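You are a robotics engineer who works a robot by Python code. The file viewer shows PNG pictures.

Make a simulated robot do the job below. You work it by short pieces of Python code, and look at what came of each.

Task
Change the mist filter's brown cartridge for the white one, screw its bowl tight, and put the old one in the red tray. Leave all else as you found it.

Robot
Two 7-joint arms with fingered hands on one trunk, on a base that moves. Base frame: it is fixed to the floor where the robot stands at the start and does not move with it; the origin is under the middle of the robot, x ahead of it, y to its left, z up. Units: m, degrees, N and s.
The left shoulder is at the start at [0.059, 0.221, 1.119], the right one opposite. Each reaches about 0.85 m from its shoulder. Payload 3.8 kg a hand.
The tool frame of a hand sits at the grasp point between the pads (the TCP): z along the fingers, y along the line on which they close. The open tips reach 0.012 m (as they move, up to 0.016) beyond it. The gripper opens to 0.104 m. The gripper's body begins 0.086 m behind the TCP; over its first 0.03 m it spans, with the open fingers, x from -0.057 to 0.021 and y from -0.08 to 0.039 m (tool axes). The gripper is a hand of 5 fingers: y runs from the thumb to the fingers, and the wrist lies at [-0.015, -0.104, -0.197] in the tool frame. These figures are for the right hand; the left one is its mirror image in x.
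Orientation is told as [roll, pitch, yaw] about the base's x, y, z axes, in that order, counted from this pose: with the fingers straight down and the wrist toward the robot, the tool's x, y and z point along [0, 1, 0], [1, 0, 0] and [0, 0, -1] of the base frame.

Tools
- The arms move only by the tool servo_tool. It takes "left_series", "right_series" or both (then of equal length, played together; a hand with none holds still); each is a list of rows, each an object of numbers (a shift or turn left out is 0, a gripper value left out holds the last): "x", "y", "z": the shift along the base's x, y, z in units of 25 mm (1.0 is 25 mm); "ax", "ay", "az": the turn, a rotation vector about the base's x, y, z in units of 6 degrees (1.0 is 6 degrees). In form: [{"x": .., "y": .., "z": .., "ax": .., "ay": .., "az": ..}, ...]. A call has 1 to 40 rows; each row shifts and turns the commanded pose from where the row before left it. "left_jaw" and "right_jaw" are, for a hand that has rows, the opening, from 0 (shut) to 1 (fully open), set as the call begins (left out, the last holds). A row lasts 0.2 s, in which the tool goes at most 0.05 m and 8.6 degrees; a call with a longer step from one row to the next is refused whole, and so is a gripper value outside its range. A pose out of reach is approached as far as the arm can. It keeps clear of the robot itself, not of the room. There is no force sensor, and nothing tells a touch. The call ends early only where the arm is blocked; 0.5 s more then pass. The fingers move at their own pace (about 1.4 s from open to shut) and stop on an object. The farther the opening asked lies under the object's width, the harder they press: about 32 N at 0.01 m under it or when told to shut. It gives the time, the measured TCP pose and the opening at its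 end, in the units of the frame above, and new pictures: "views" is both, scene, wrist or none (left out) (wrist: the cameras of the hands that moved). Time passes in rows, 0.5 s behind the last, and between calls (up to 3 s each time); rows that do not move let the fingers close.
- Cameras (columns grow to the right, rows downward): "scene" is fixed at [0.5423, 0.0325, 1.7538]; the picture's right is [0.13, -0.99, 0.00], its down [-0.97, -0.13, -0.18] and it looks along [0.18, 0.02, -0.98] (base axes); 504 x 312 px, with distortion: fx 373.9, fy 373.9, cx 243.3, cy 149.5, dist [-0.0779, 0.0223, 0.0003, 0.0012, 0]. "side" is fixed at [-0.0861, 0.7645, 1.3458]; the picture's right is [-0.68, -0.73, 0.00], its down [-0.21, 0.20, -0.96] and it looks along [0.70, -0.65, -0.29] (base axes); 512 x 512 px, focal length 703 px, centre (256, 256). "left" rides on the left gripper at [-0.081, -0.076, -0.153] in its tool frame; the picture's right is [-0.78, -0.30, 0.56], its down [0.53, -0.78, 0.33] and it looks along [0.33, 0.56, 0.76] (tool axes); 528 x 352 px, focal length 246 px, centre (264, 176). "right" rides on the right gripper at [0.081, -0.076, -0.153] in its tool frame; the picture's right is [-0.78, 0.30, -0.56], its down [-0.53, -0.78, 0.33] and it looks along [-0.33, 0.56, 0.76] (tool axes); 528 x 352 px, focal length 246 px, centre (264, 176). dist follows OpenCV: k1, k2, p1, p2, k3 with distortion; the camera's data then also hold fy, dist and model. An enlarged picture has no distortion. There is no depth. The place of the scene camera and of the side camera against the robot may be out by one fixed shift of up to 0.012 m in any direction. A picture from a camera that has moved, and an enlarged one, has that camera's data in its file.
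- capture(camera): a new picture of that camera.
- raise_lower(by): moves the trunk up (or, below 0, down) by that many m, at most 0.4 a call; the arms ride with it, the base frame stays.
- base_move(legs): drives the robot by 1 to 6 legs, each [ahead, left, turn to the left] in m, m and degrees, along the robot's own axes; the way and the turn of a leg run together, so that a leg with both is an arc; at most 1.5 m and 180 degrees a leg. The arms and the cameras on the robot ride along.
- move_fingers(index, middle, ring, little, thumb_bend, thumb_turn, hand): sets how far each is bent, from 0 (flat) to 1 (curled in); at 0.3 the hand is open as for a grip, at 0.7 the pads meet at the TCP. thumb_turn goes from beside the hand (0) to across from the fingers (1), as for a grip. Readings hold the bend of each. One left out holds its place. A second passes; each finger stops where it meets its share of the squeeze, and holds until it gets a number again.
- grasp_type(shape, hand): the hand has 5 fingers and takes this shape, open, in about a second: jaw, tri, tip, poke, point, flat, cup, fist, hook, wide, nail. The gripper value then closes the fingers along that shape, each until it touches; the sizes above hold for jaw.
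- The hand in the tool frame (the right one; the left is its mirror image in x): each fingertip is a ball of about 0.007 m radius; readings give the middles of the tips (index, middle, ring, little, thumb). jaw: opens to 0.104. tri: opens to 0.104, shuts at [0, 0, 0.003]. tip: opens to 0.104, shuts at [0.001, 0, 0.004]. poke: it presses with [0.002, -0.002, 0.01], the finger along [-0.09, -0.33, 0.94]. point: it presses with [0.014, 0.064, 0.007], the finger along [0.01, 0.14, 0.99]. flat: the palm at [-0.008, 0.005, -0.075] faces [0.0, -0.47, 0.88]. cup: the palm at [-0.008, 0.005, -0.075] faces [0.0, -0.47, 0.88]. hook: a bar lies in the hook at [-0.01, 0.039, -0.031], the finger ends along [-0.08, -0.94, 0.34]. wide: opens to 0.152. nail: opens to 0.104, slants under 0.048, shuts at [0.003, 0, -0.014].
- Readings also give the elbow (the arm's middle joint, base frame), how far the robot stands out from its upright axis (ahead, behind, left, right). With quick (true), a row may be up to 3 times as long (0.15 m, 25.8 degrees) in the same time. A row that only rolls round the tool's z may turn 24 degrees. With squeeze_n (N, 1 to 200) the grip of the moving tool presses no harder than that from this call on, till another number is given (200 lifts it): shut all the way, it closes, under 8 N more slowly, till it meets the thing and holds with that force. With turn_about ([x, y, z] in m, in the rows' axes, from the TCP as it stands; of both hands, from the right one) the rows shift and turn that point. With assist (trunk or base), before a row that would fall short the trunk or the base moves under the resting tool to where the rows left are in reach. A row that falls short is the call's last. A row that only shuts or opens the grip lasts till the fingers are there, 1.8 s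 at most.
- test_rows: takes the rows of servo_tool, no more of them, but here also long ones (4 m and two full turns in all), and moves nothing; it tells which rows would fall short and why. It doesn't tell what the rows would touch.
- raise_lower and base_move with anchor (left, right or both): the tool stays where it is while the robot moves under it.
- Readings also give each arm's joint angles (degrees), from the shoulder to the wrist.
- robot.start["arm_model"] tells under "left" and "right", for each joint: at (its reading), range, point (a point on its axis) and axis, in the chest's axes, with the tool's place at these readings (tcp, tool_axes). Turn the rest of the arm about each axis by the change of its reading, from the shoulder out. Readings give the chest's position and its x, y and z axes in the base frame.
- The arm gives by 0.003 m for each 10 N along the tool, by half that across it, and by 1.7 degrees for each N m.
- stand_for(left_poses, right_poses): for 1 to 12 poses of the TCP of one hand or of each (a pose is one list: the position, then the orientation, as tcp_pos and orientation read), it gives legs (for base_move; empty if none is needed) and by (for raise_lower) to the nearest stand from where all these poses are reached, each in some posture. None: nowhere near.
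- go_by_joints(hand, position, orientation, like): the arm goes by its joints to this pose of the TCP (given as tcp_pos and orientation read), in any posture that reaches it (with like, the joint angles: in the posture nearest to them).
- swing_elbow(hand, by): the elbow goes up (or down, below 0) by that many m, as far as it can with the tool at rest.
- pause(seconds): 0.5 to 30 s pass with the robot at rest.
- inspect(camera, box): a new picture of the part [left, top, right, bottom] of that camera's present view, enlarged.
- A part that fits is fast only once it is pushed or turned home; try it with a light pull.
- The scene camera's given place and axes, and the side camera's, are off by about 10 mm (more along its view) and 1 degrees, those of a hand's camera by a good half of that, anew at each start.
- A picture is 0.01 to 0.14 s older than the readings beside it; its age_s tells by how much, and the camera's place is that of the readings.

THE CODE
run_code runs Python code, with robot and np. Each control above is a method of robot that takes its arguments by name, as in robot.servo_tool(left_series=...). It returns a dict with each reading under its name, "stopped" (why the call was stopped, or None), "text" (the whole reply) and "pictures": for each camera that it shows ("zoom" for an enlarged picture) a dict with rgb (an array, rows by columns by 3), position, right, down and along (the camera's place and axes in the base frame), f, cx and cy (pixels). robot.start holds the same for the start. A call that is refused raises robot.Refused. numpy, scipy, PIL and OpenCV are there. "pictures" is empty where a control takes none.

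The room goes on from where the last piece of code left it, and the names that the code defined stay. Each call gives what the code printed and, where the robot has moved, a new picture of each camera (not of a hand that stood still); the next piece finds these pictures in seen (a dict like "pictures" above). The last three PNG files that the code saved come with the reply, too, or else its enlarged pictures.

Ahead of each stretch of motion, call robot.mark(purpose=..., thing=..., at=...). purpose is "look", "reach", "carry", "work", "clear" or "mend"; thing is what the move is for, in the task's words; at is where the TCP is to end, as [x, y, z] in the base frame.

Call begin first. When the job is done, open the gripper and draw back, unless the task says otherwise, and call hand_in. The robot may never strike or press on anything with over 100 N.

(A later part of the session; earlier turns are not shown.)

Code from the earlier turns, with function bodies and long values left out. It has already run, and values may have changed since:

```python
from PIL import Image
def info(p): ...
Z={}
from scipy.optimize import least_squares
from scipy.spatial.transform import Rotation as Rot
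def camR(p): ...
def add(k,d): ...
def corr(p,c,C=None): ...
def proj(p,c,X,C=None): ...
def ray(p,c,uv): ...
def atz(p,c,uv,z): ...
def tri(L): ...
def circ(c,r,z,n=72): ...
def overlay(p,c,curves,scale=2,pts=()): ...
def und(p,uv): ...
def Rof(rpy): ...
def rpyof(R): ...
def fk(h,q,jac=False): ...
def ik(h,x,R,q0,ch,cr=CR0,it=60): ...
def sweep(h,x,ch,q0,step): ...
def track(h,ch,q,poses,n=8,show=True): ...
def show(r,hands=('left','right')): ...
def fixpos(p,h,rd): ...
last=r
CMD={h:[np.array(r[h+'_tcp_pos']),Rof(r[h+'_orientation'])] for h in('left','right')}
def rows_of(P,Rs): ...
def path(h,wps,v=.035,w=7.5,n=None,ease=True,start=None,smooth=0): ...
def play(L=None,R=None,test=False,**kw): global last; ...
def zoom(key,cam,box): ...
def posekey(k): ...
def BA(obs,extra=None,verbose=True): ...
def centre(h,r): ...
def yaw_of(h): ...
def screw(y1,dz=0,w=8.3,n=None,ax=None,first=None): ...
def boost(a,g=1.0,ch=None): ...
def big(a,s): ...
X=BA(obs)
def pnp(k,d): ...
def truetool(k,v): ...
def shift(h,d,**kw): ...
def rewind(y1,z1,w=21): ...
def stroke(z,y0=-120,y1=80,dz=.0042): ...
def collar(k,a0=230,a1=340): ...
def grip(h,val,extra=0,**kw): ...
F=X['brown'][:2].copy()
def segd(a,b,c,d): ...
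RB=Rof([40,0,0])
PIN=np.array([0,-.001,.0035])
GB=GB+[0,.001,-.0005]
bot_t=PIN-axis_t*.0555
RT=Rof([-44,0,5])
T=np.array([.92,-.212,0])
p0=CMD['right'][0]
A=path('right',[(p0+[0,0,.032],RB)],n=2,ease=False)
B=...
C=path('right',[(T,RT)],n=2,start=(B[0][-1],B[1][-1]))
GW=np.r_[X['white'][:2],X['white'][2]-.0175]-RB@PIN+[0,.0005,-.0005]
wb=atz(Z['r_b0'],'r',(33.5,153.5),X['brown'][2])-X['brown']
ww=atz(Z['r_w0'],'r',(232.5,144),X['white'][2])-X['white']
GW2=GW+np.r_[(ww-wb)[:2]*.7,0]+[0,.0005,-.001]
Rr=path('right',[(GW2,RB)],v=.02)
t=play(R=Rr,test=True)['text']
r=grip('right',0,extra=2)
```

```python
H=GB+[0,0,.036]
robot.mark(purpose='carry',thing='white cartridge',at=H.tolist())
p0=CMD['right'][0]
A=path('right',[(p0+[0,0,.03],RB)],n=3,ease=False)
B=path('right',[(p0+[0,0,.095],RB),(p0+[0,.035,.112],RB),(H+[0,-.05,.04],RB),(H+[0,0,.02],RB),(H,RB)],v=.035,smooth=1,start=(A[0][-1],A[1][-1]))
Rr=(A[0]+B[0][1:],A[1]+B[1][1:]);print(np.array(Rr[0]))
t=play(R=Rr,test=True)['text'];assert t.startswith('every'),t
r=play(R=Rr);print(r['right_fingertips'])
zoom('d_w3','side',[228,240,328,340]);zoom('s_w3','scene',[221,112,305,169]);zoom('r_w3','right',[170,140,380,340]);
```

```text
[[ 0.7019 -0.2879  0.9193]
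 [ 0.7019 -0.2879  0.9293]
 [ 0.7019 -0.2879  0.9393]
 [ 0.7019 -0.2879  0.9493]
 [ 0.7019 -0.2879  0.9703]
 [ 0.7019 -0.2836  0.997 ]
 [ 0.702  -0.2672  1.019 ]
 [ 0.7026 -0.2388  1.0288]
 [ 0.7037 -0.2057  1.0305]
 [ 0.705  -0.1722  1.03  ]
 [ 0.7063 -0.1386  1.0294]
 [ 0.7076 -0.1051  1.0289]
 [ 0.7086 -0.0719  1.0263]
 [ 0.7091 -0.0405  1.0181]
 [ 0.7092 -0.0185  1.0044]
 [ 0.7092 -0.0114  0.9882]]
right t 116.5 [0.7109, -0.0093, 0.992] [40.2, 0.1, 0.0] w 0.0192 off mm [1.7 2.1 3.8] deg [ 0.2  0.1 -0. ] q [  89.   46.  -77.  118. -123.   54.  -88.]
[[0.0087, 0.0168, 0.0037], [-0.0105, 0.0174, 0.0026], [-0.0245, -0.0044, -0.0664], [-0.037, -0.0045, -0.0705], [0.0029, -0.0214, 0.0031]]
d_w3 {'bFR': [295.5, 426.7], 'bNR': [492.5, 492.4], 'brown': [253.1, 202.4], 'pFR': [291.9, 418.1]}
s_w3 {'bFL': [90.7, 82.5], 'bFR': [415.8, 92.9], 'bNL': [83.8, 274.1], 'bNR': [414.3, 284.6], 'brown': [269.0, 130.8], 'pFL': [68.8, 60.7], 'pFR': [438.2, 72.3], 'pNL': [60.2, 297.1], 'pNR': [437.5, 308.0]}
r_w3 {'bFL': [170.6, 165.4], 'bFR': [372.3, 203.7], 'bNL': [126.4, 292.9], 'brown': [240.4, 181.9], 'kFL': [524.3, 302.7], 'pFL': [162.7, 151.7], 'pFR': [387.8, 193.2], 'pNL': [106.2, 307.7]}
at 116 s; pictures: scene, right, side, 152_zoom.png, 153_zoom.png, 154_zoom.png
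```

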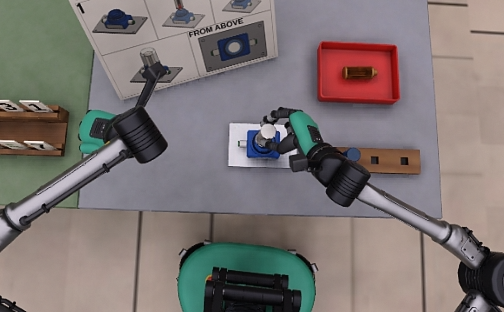

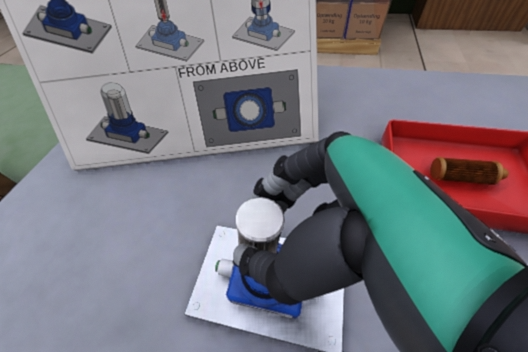

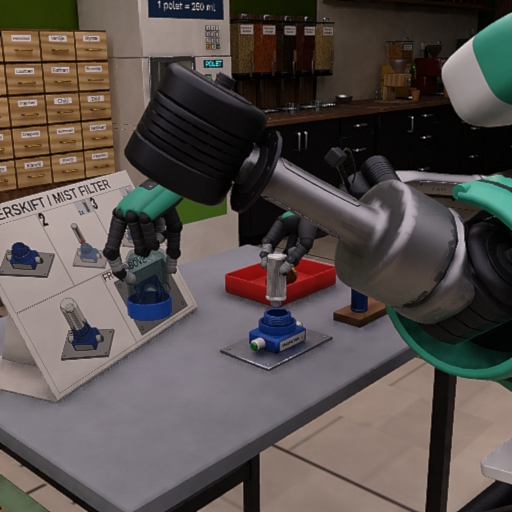

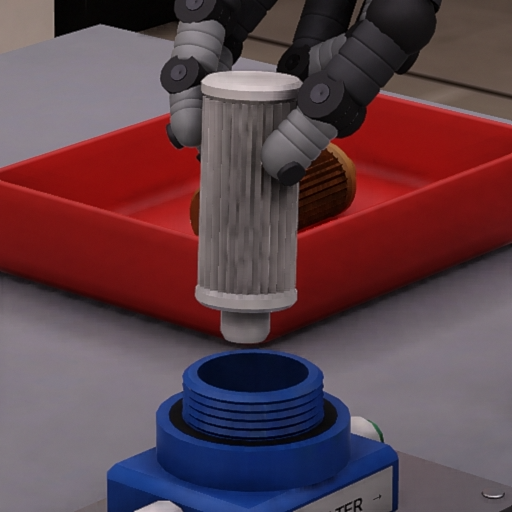

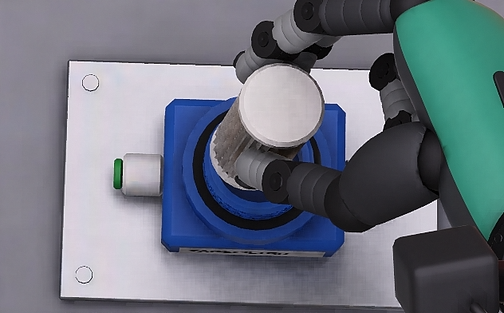

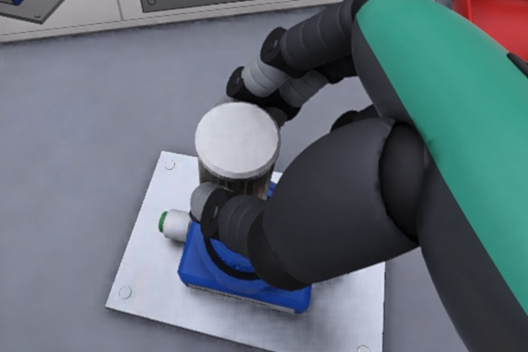

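```python
def ring(c,a,r,n=180):
    a=a/np.linalg.norm(a);u=np.cross(a,[0,1,0]);u/=np.linalg.norm(u);v=np.cross(a,u);t=np.linspace(0,2*np.pi,n+1)[:,None]
    return c+r*(np.cos(t)*u+np.sin(t)*v)
def cart(top,a): 
    a=a/np.linalg.norm(a)
    return [ring(top,a,.0148),ring(top-a*.004,a,.0165),ring(top-a*.069,a,.0165),ring(top-a*.073,a,.016),ring(top-a*.086,a,.007)]
def crop_ov(p,c,curves,box,s):
    im=overlay(p,c,curves,scale=s);return im[box[1]*s:box[3]*s,box[0]*s:box[2]*s]
top=tri([(Z['d_w3'],'d',(252,81)),(Z['s_w3'],'s',(282,104))]);print(top)
neck=[circ(F,.018,.910),circ(F,.0215,.910)]
a0=np.array([0,-.04,1.])
Image.fromarray(np.hstack([crop_ov(Z['s_w3'],'s',[],(195,55,335,225),5),crop_ov(Z['s_w3'],'s',cart(top,a0),(195,55,335,225),5)])).save('a.png')
Image.fromarray(np.hstack([crop_ov(Z['d_w3'],'d',[],(170,60,335,410),3),crop_ov(Z['d_w3'],'d',cart(top,a0)+neck,(170,60,335,410),3)])).save('b.png')
Image.fromarray(crop_ov(Z['s_neck'],'s',neck+[circ(F,.0085,.8945)],(175,65,340,235),5)).save('c.png')
```

```text
[ 0.7103 -0.0119  1.008 ]
at 116 s; pictures: a.png, b.png, c.png
```

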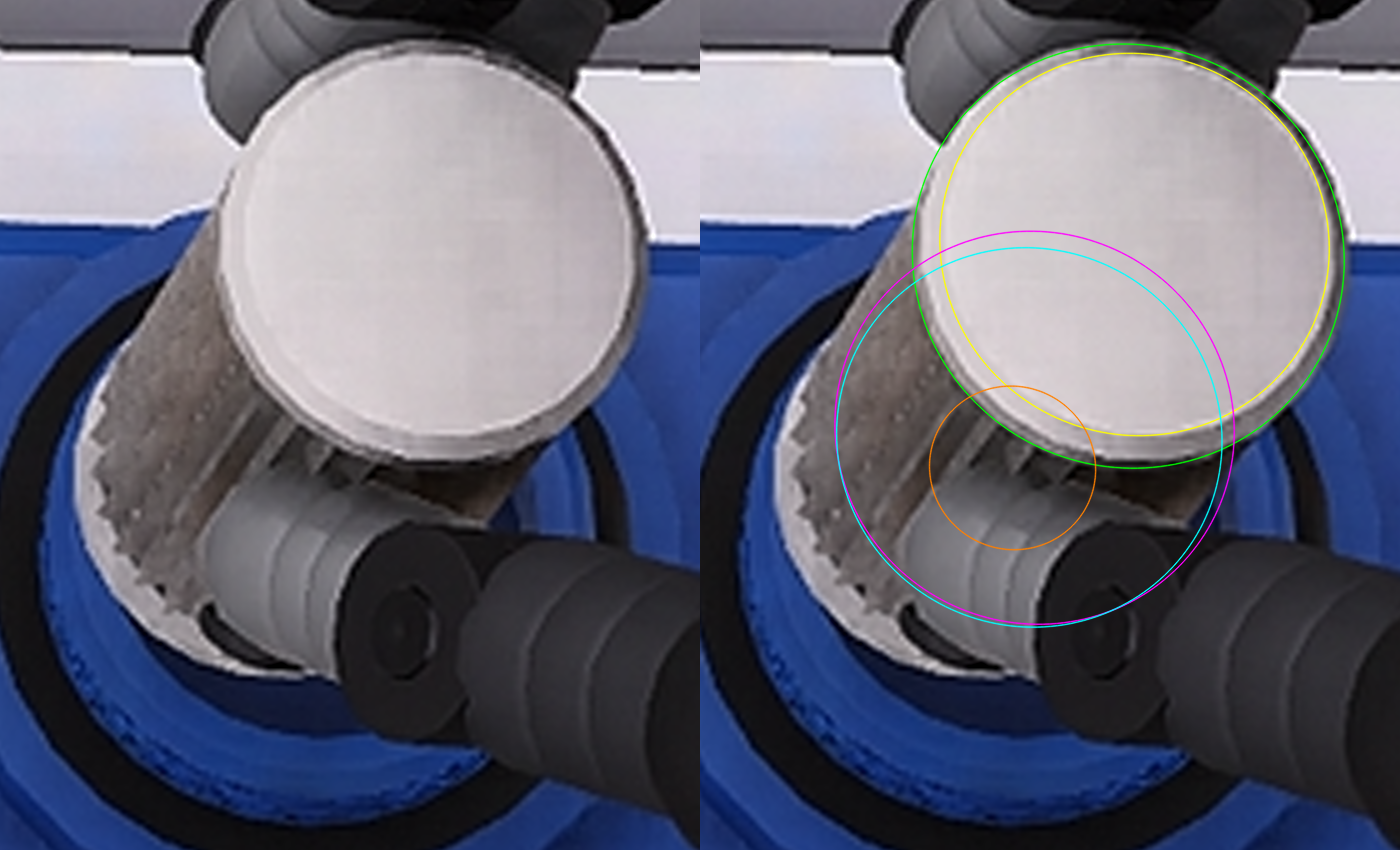

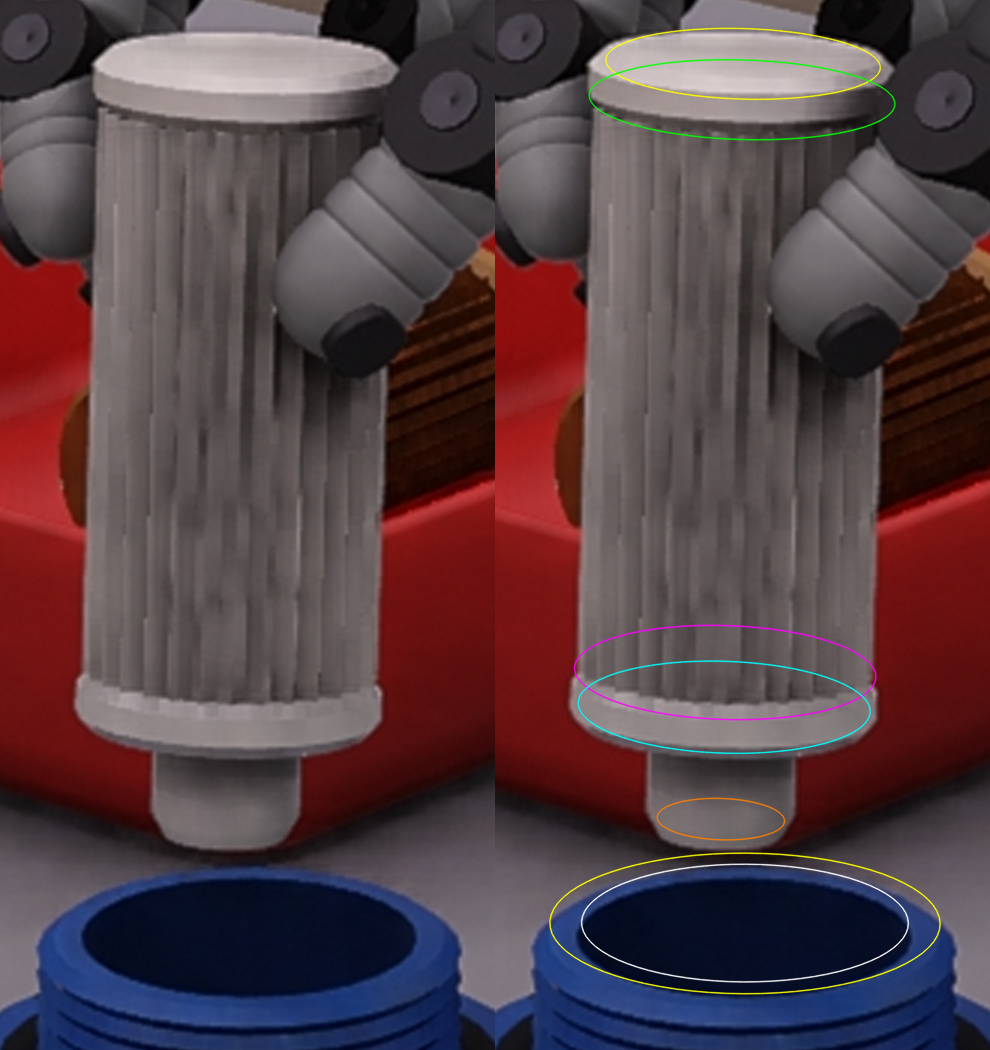

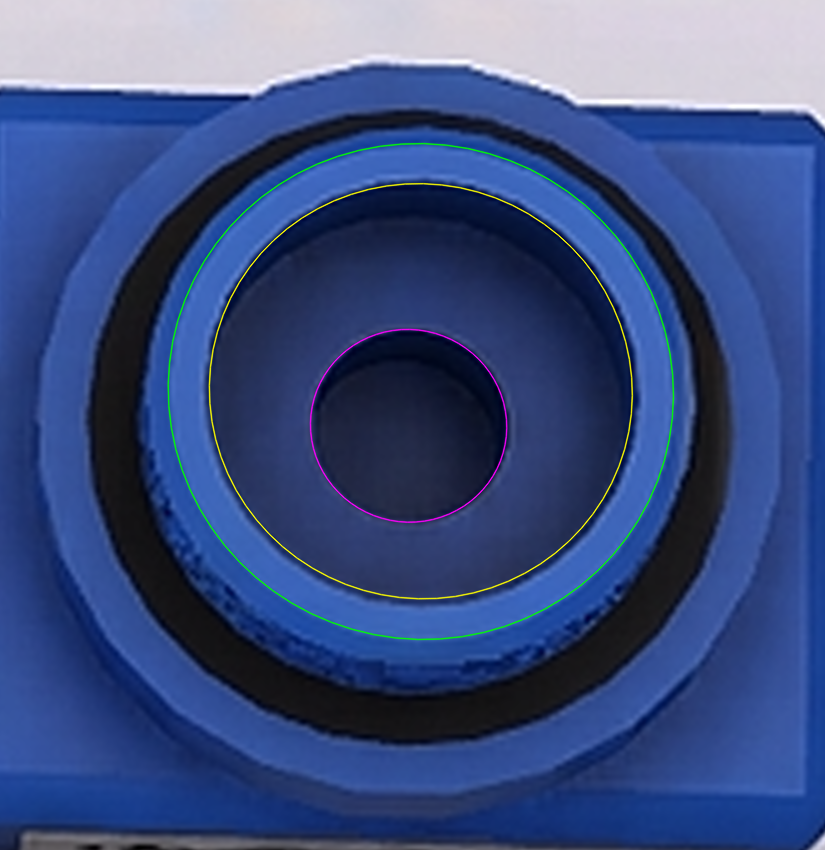

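```python
def cp(o,s,L): return np.array([(o[0]+u/s,o[1]+v/s) for u,v in L])
def dring(p,c,cu,pts):
    uv=proj(p,c,cu);cen=uv[:-1].mean(0);out=[]
    a=np.unwrap(np.arctan2(*(uv-cen).T[::-1]));rr=np.linalg.norm(uv-cen,axis=1)
    for q in pts:
        aq=np.arctan2(*(q-cen)[::-1]);out.append(np.linalg.norm(q-cen)-np.interp(aq,a[:-1],rr[:-1],period=2*np.pi))
    return np.array(out)
NK=tri([(Z['d_w3'],'d',cp((170,60),3,[(249,935)])[0]),(Z['s_neck'],'s',cp((175,65),5,[(421,393)])[0])]);print('neck top',NK)
sT=cp((195,55),5,[(219,270),(235,180),(300,80),(430,38),(560,85),(645,210),(648,260),(610,385),(520,450),(440,462),(330,438),(250,360)])
sB=cp((195,55),5,[(76,470),(90,390),(85,545),(130,615),(190,660),(280,677)])
dT,dB=cp((170,60),3,[(246,82),(229.5,703)])
def fitcart(ks,kd,sT,sB,dT,dB,top0):
    def res(v):
        a=np.r_[v[3:5],1];a/=np.linalg.norm(a);t=v[:3]
        return np.r_[dring(Z[ks],'s',ring(t-a*.0026,a,v[5]),sT),dring(Z[ks],'s',ring(t-a*.0705,a,v[5]),sB),(proj(Z[kd],'d',t-a*.0026)-dT)*[1.5,.7],(proj(Z[kd],'d',t-a*.0705)-dB)*[1.5,.4]]
    s=least_squares(res,np.r_[top0,0,0,.0165],x_scale=[.01]*3+[.1,.1,.01]);a=np.r_[s.x[3:5],1];a/=np.linalg.norm(a)
    print('res',np.round(s.fun,1));print('top',s.x[:3],'tilt deg',np.degrees(s.x[3:5]),'r',s.x[5],'base',s.x[:3]-a*.073,'tip',s.x[:3]-a*.086)
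    return s.x[:3],a
top,a=fitcart('s_w3','d_w3',sT,sB,dT,dB,top)
Image.fromarray(crop_ov(Z['s_w3'],'s',cart(top,a),(195,55,335,225),5)).save('a.png')
Image.fromarray(crop_ov(Z['d_w3'],'d',cart(top,a),(170,60,335,410),3)).save('b.png')
Image.fromarray(crop_ov(Z['r_w3'],'r',cart(top,a),(150,80,330,300),4)).save('c.png')
```

```text
neck top [ 0.7084 -0.0103  0.9084]
res [-0.  -1.8 -0.4  0.3  0.2  0.4 -0.4  0.2  0.  -0.2  1.1  0.6 -1.  -0.1
  0.1  0.3  0.7 -0.   1.1  0.7  0.5 -0.4]
top [ 0.7105 -0.0123  1.008 ] tilt deg [ 4.1635 -6.437 ] r 0.016717699724508022 base [ 0.7052 -0.0042  0.9357] tip [ 0.7043 -0.0028  0.9228]
at 116 s; pictures: a.png, b.png, c.png
```

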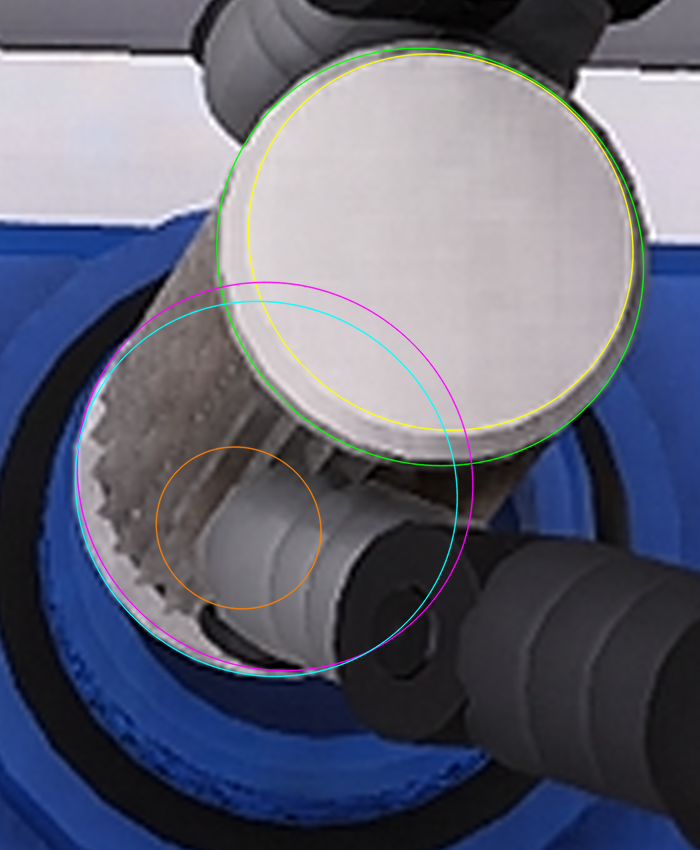

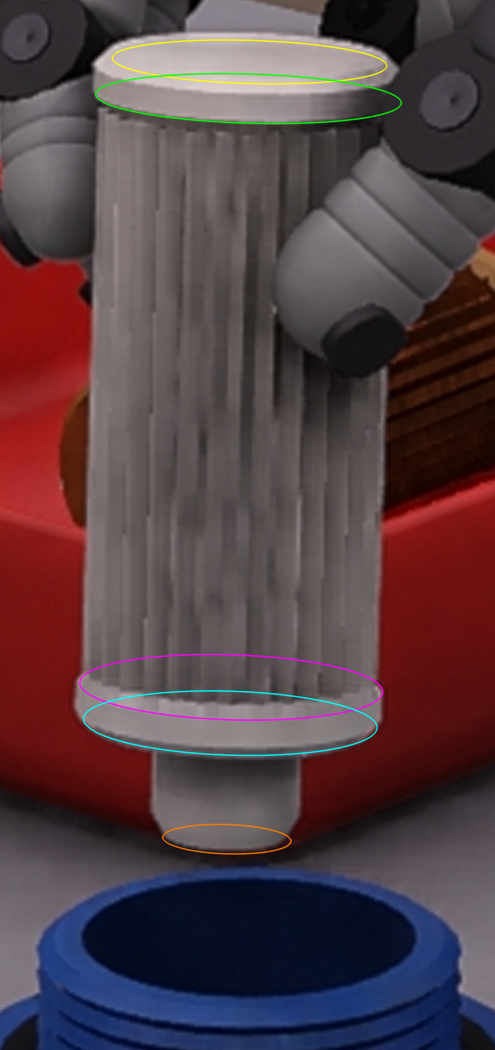

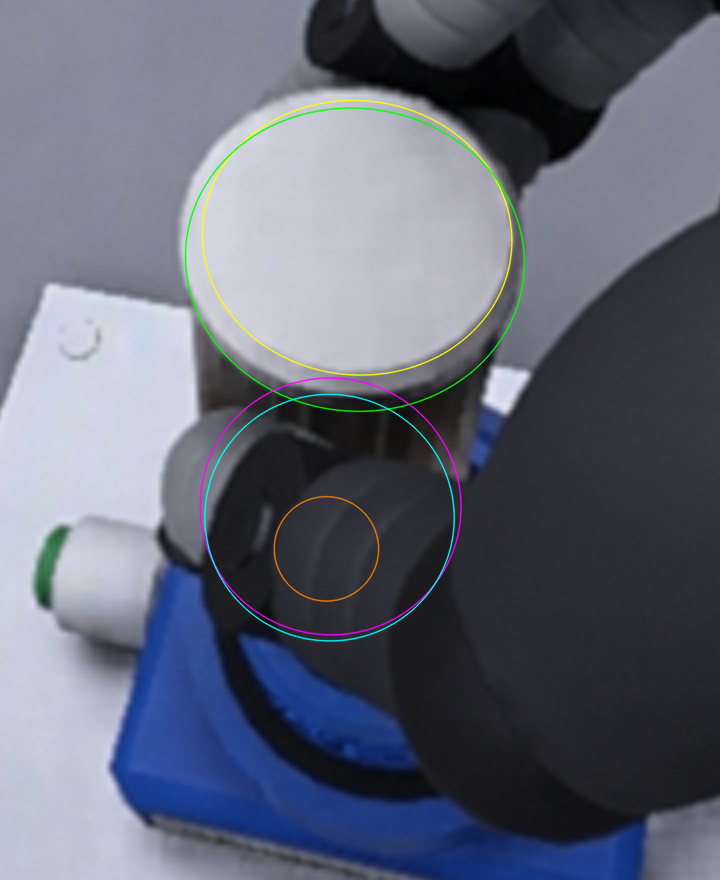

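```python
def align(top,a,ztop,n=4):
    T=np.array(last['right_tcp_pos']);dR=Rot.align_vectors([[0,0,1.]],[a])[0]
    Tn=np.r_[NK[:2],ztop]+dR.apply(T-top)
    return path('right',[(CMD['right'][0]+(Tn-T),dR.as_matrix()@CMD['right'][1])],n=n)
Rr=align(top,a,.990,n=5);print(Rr[0][-1],rpyof(Rr[1][-1]))
robot.mark(purpose='carry',thing='white cartridge',at=Rr[0][-1].tolist())
r=play(R=Rr);print(r['right_fingertips'])
zoom('d_w4','side',[228,240,328,340]);zoom('s_w4','scene',[221,112,305,169])
tg=np.r_[NK[:2],.990];up=np.array([0,0,1.])
Image.fromarray(np.hstack([crop_ov(Z['s_w4'],'s',[],(195,65,335,235),5),crop_ov(Z['s_w4'],'s',cart(tg,up),(195,65,335,235),5)])).save('a.png')
Image.fromarray(np.hstack([crop_ov(Z['d_w4'],'d',[],(170,100,335,410),3),crop_ov(Z['d_w4'],'d',cart(tg,up),(170,100,335,410),3)])).save('b.png')
```

```text
[ 0.7083 -0.0112  0.97  ] [33.5898 -4.1303  0.2314]
right t 117.9 [0.7085, -0.0112, 0.971] [33.7, -4.2, 0.2] w 0.0186 off mm [0.2 0.  1. ] deg [ 0.1 -0.1 -0. ] q [  89.   45.  -79.  120. -131.   57.  -87.]
[[0.011, 0.0139, 0.0041], [-0.0078, 0.0199, 0.004], [-0.0245, -0.0044, -0.0664], [-0.037, -0.0045, -0.0705], [-0.0034, -0.021, 0.0026]]
d_w4 {'bFR': [295.5, 426.7], 'bNR': [492.5, 492.4], 'brown': [253.1, 202.4], 'pFR': [291.9, 418.1]}
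s_w4 {'bFL': [90.7, 82.5], 'bFR': [415.8, 92.9], 'bNL': [83.8, 274.1], 'bNR': [414.3, 284.6], 'brown': [269.0, 130.8], 'pFL': [68.8, 60.7], 'pFR': [438.2, 72.3], 'pNL': [60.2, 297.1], 'pNR': [437.5, 308.0]}
at 118 s; pictures: scene, right, side, a.png, b.png
```

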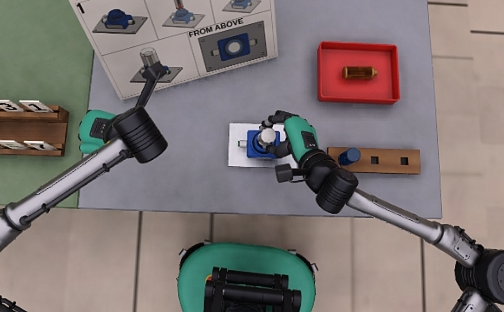

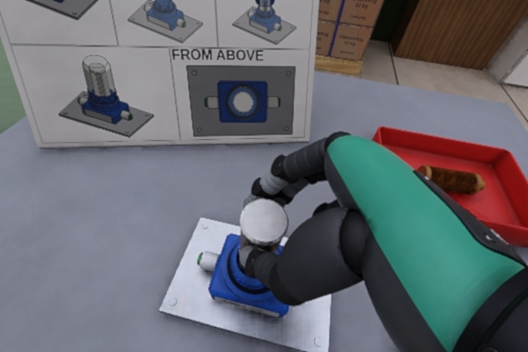

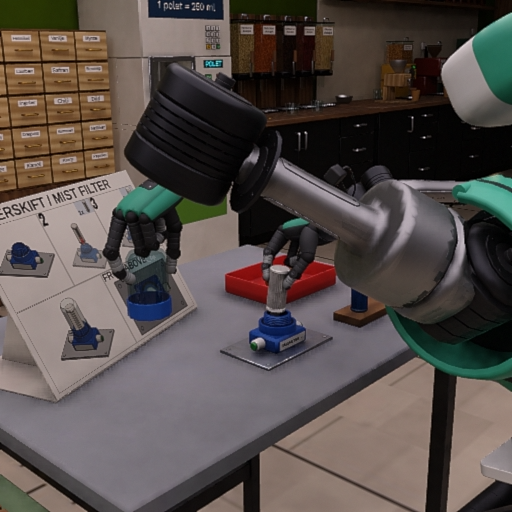

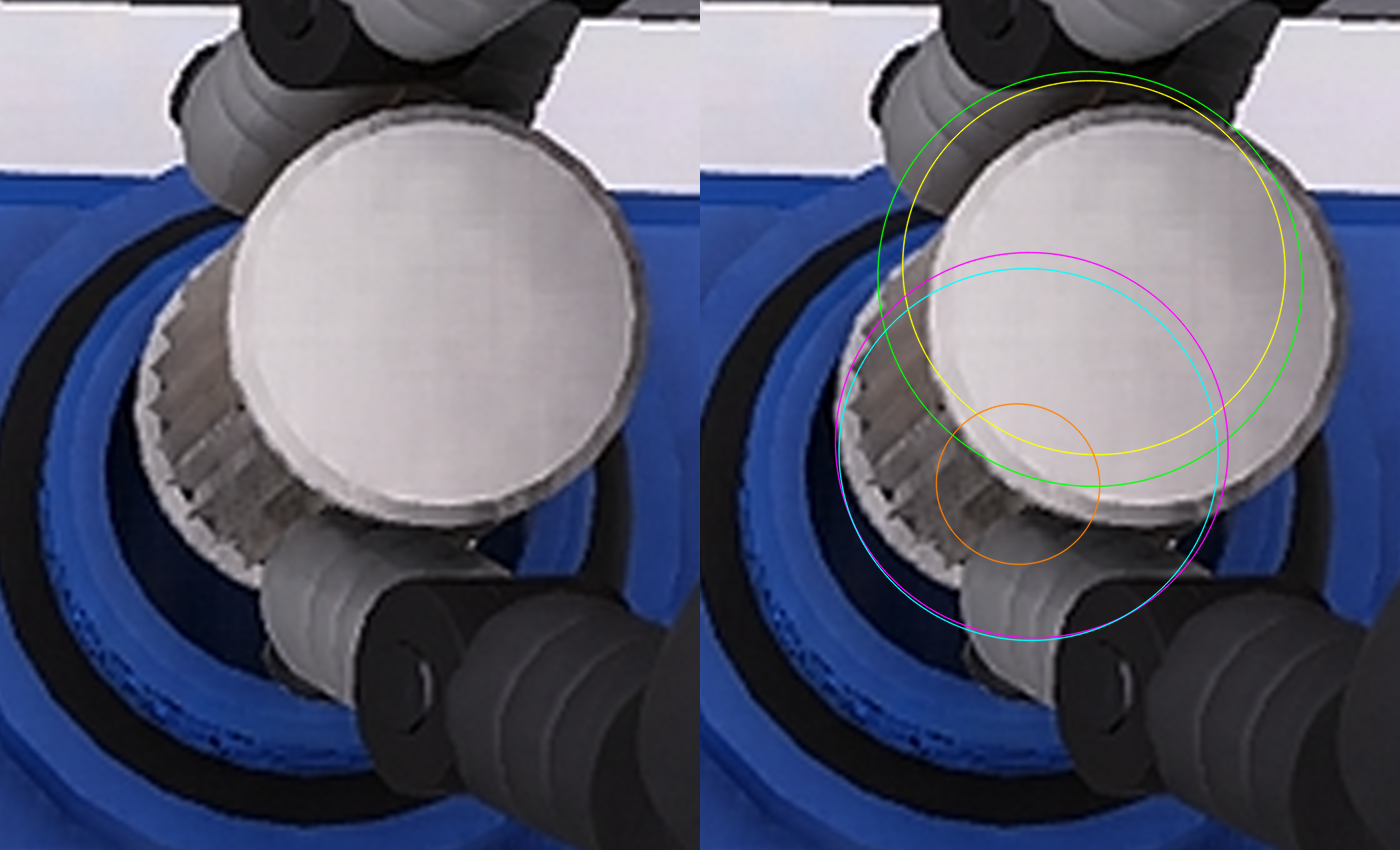

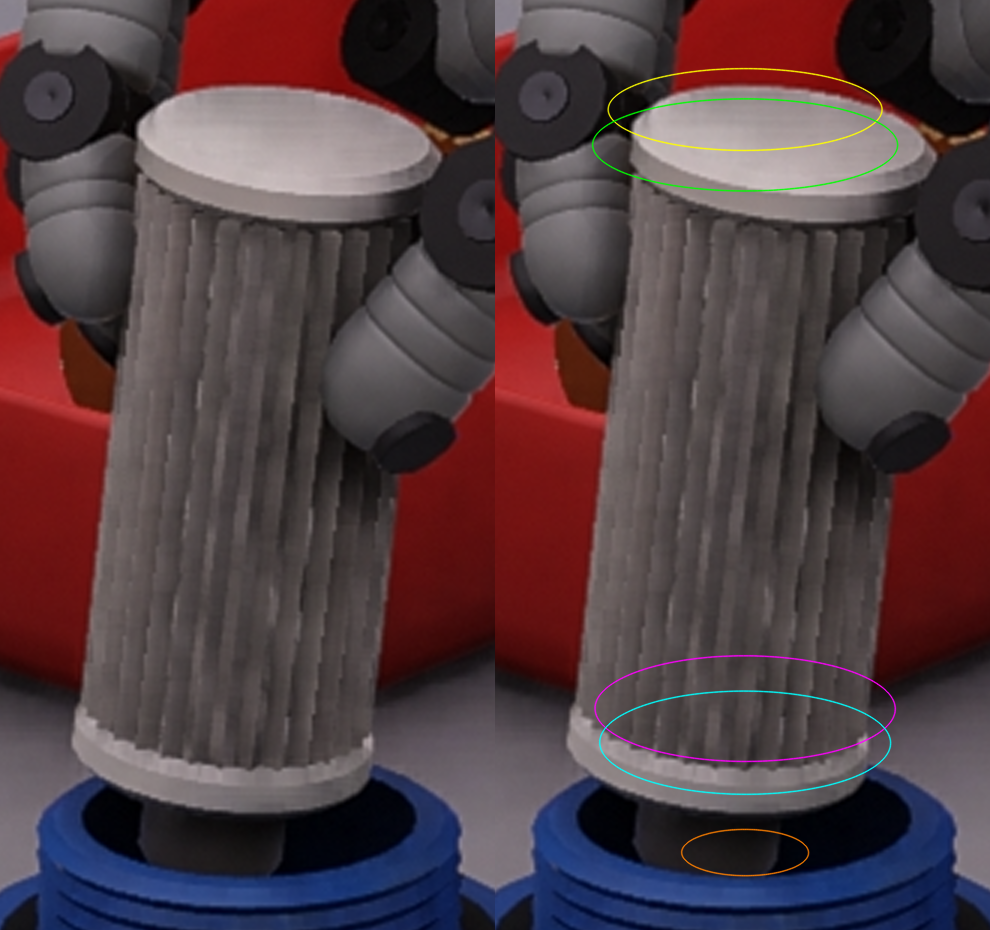

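```python
sT=cp((195,65),5,[(228,310),(255,205),(330,130),(430,103),(540,122),(620,200),(650,310),(620,420),(540,500),(430,525),(320,490),(250,410)])
sB=cp((195,65),5,[(136,410),(148,335),(190,270),(150,480),(190,540),(245,583)])
dT,dB=cp((170,100),3,[(288,160),(223,750)])
top,a=fitcart('s_w4','d_w4',sT,sB,dT,dB,top)
print(last['right_bend'],last['right_fingertips'])
zoom('d_w4b','side',[228,240,328,340]);zoom('r_w4','right',[190,150,350,310])
print(np.abs(Z['d_w4b']['rgb'].astype(float)-Z['d_w4']['rgb']).mean())
```

```text
res [-0.3 -0.2 -0.3 -0.6  0.9  0.4 -0.2 -0.6 -0.1  0.1  0.5  0.3 -0.1  0.2
  0.1  0.  -0.3  0.   0.1  0.6 -0.1 -1.1]
top [ 0.7065 -0.0147  0.9859] tilt deg [-4.9883 -3.6179] r 0.016666808944798883 base [ 0.7128 -0.0102  0.9133] tip [ 0.7139 -0.0093  0.9004]
[0.64, 0.6, 1.0, 1.0, 0.58, 1.0] [[0.011, 0.0139, 0.0041], [-0.0078, 0.0199, 0.004], [-0.0245, -0.0044, -0.0664], [-0.037, -0.0045, -0.0705], [-0.0034, -0.021, 0.0026]]
d_w4b {'bFR': [295.5, 426.7], 'bNR': [492.5, 492.4], 'brown': [253.1, 202.4], 'pFR': [291.9, 418.1]}
r_w4 {'bFL': [122.6, 165.8], 'bFR': [384.7, 227.0], 'bNL': [52.4, 332.3], 'brown': [238.8, 170.9], 'pFL': [112.5, 147.7], 'pFR': [403.9, 215.1]}
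0.7987340291341146
at 118 s; pictures: 160_zoom.png, 161_zoom.png
```

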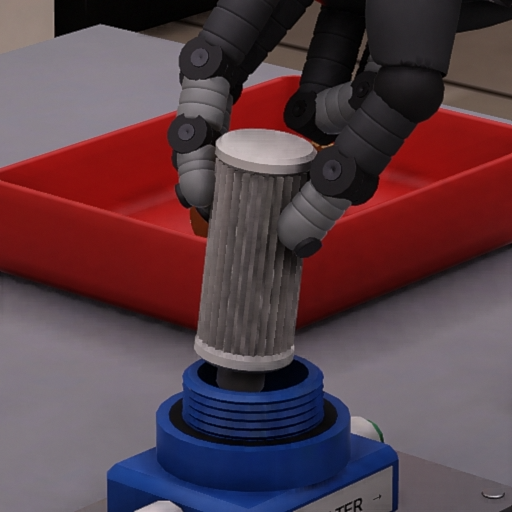

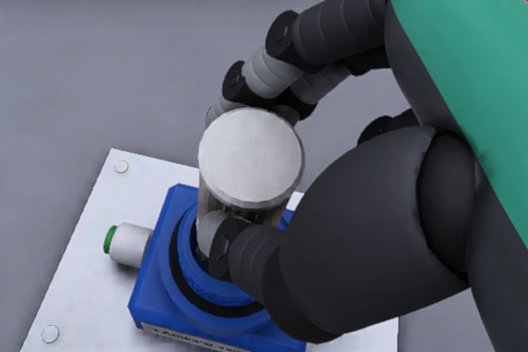

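```python
Rr=align(top,a,.9855,n=4);print(Rr[0][-1],rpyof(Rr[1][-1]))
robot.mark(purpose='carry',thing='white cartridge',at=Rr[0][-1].tolist())
r=play(R=Rr);print(r['right_fingertips'])
def look(tag,zt):
    zoom('d_'+tag,'side',[228,240,328,340]);zoom('s_'+tag,'scene',[221,112,305,169])
    tg=np.r_[NK[:2],zt]
    Image.fromarray(np.hstack([crop_ov(Z['s_'+tag],'s',[],(195,65,335,235),5),crop_ov(Z['s_'+tag],'s',cart(tg,up),(195,65,335,235),5)])).save('a.png')
    Image.fromarray(np.hstack([crop_ov(Z['d_'+tag],'d',[],(170,100,335,410),3),crop_ov(Z['d_'+tag],'d',cart(tg,up),(170,100,335,410),3)])).save('b.png')
look('w5',.9855)
```

```text
[ 0.7089 -0.0077  0.9693] [30.01    0.8582  0.3337]
right t 119.0 [0.7089, -0.0079, 0.9709] [30.1, 0.6, 0.3] w 0.0184 off mm [ 0.  -0.2  1.6] deg [ 0.1 -0.3 -0. ] q [  92.   42.  -80.  116. -123.   62.  -91.]
[[0.011, 0.0139, 0.0041], [-0.0027, 0.0182, 0.0038], [-0.0245, -0.0044, -0.0664], [-0.037, -0.0045, -0.0705], [-0.0024, -0.0214, 0.0016]]
d_w5 {'bFR': [295.5, 426.7], 'bNR': [492.5, 492.4], 'brown': [253.1, 202.4], 'pFR': [291.9, 418.1]}
s_w5 {'bFL': [90.7, 82.5], 'bFR': [415.8, 92.9], 'bNL': [83.8, 274.1], 'bNR': [414.3, 284.6], 'brown': [269.0, 130.8], 'pFL': [68.8, 60.7], 'pFR': [438.2, 72.3], 'pNL': [60.2, 297.1], 'pNR': [437.5, 308.0]}
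at 119 s; pictures: scene, right, side, a.png, b.png
```

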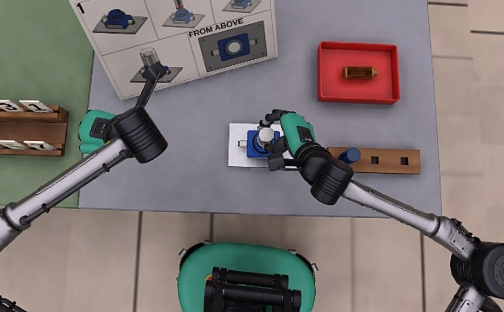

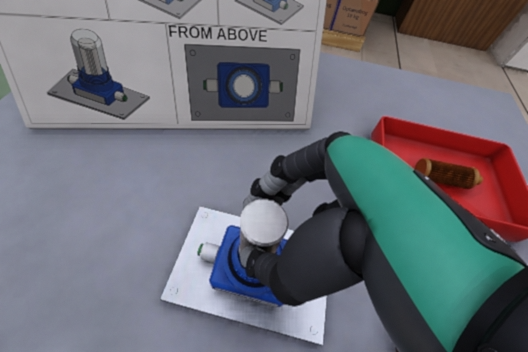

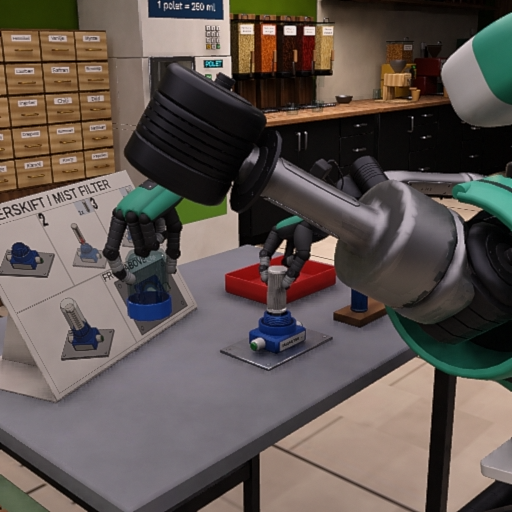

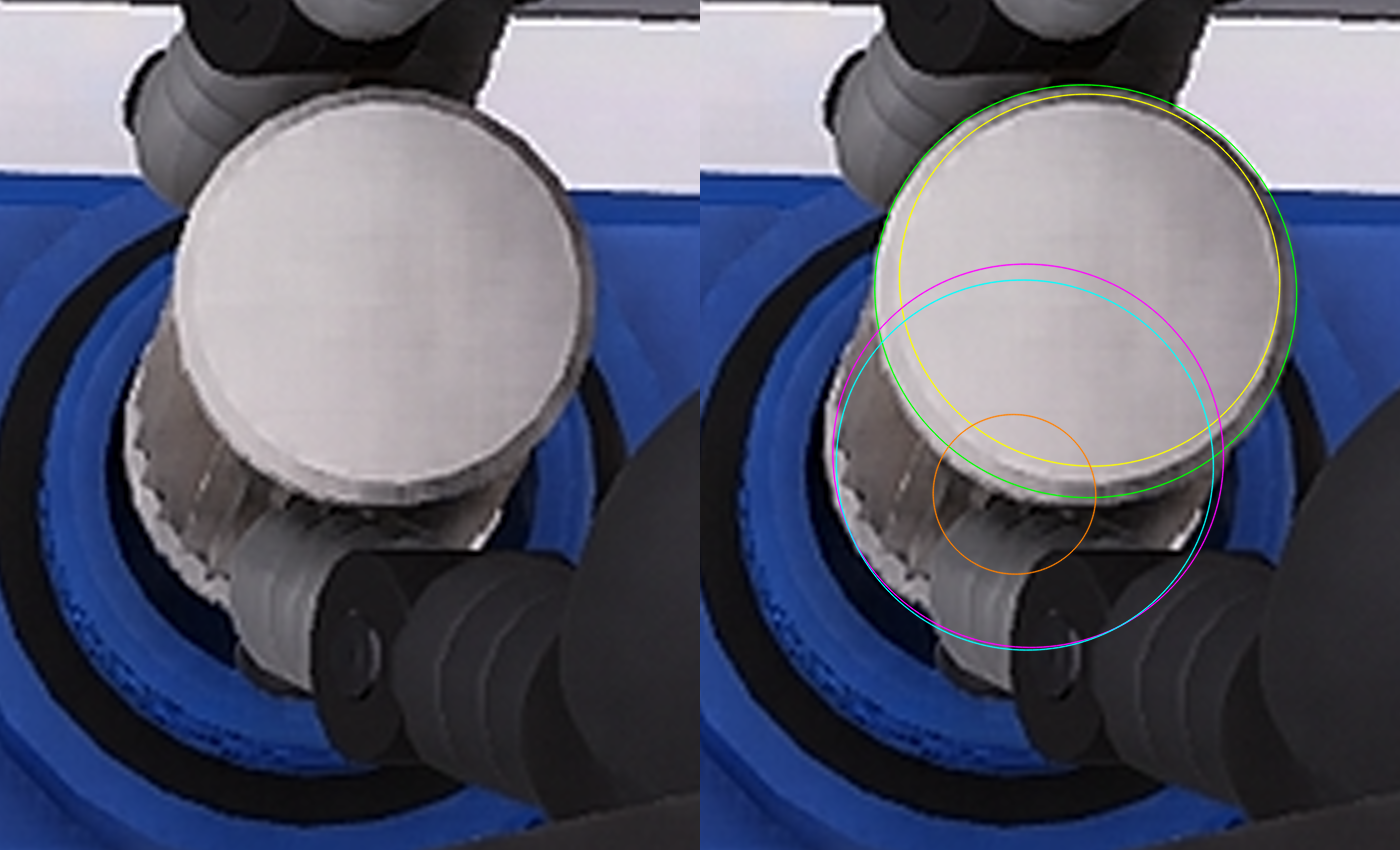

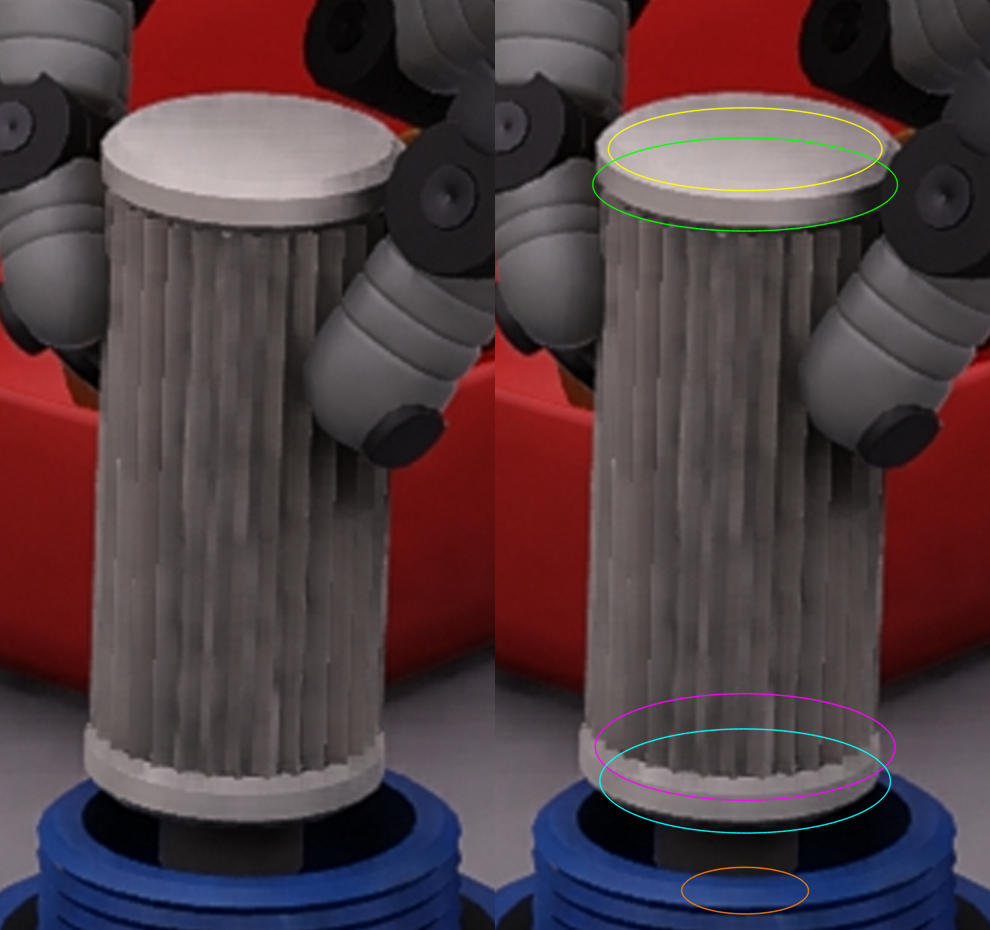

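```python
sT=cp((195,65),5,[(174,290),(200,190),(275,115),(380,86),(490,108),(565,185),(597,295),(570,395),(490,478),(385,505),(275,475),(200,395)])
sB=cp((195,65),5,[(124,430),(135,365),(133,490),(170,560),(215,600),(502,510),(478,548)])
dT,dB=cp((170,100),3,[(254,162),(234.5,757)])
top,a=fitcart('s_w5','d_w5',sT,sB,dT,dB,top);print(NK)
```

```text
res [-0.2 -0.1 -0.2 -0.2  0.9 -0.  -0.1 -0.5  0.1  0.3  0.5  0.  -0.1  0.3
 -0.3 -0.1  0.1  0.1 -0.5  0.1  0.6 -0.2 -1.2]
top [ 0.7075 -0.0103  0.9864] tilt deg [-2.0292 -0.6243] r 0.01657237658557613 base [ 0.71   -0.0095  0.9135] tip [ 0.7105 -0.0093  0.9005]
[ 0.7084 -0.0103  0.9084]
at 119 s; pictures: none, as the robot has not moved
```

```python
A=align(top,a,.985,n=2)
B=path('right',[(A[0][-1]+[0,0,-.011],A[1][-1])],n=4,start=(A[0][-1],A[1][-1]))
Rr=(A[0]+B[0][1:],A[1]+B[1][1:])
robot.mark(purpose='carry',thing='white cartridge',at=Rr[0][-1].tolist())
r=play(R=Rr);print(r['right_fingertips'])
look('w6',.974)
```

```text
right t 120.5 [0.7095, -0.007, 0.9629] [29.6, 2.7, 0.4] w 0.0189 off mm [0.3 1.  6.1] deg [ 0.2 -0.2  0.1] q [  92.   41.  -80.  114. -122.   63.  -92.]
[[0.0108, 0.0155, 0.0042], [-0.0071, 0.0156, 0.0031], [-0.0245, -0.0044, -0.0664], [-0.037, -0.0045, -0.0705], [0.0067, -0.022, 0.0034]]
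d_w6 {'bFR': [295.5, 426.7], 'bNR': [492.5, 492.4], 'brown': [253.1, 202.4], 'pFR': [291.9, 418.1]}
s_w6 {'bFL': [90.7, 82.5], 'bFR': [415.8, 92.9], 'bNL': [83.8, 274.1], 'bNR': [414.3, 284.6], 'brown': [269.0, 130.8], 'pFL': [68.8, 60.7], 'pFR': [438.2, 72.3], 'pNL': [60.2, 297.1], 'pNR': [437.5, 308.0]}
at 121 s; pictures: scene, right, side, a.png, b.png
```

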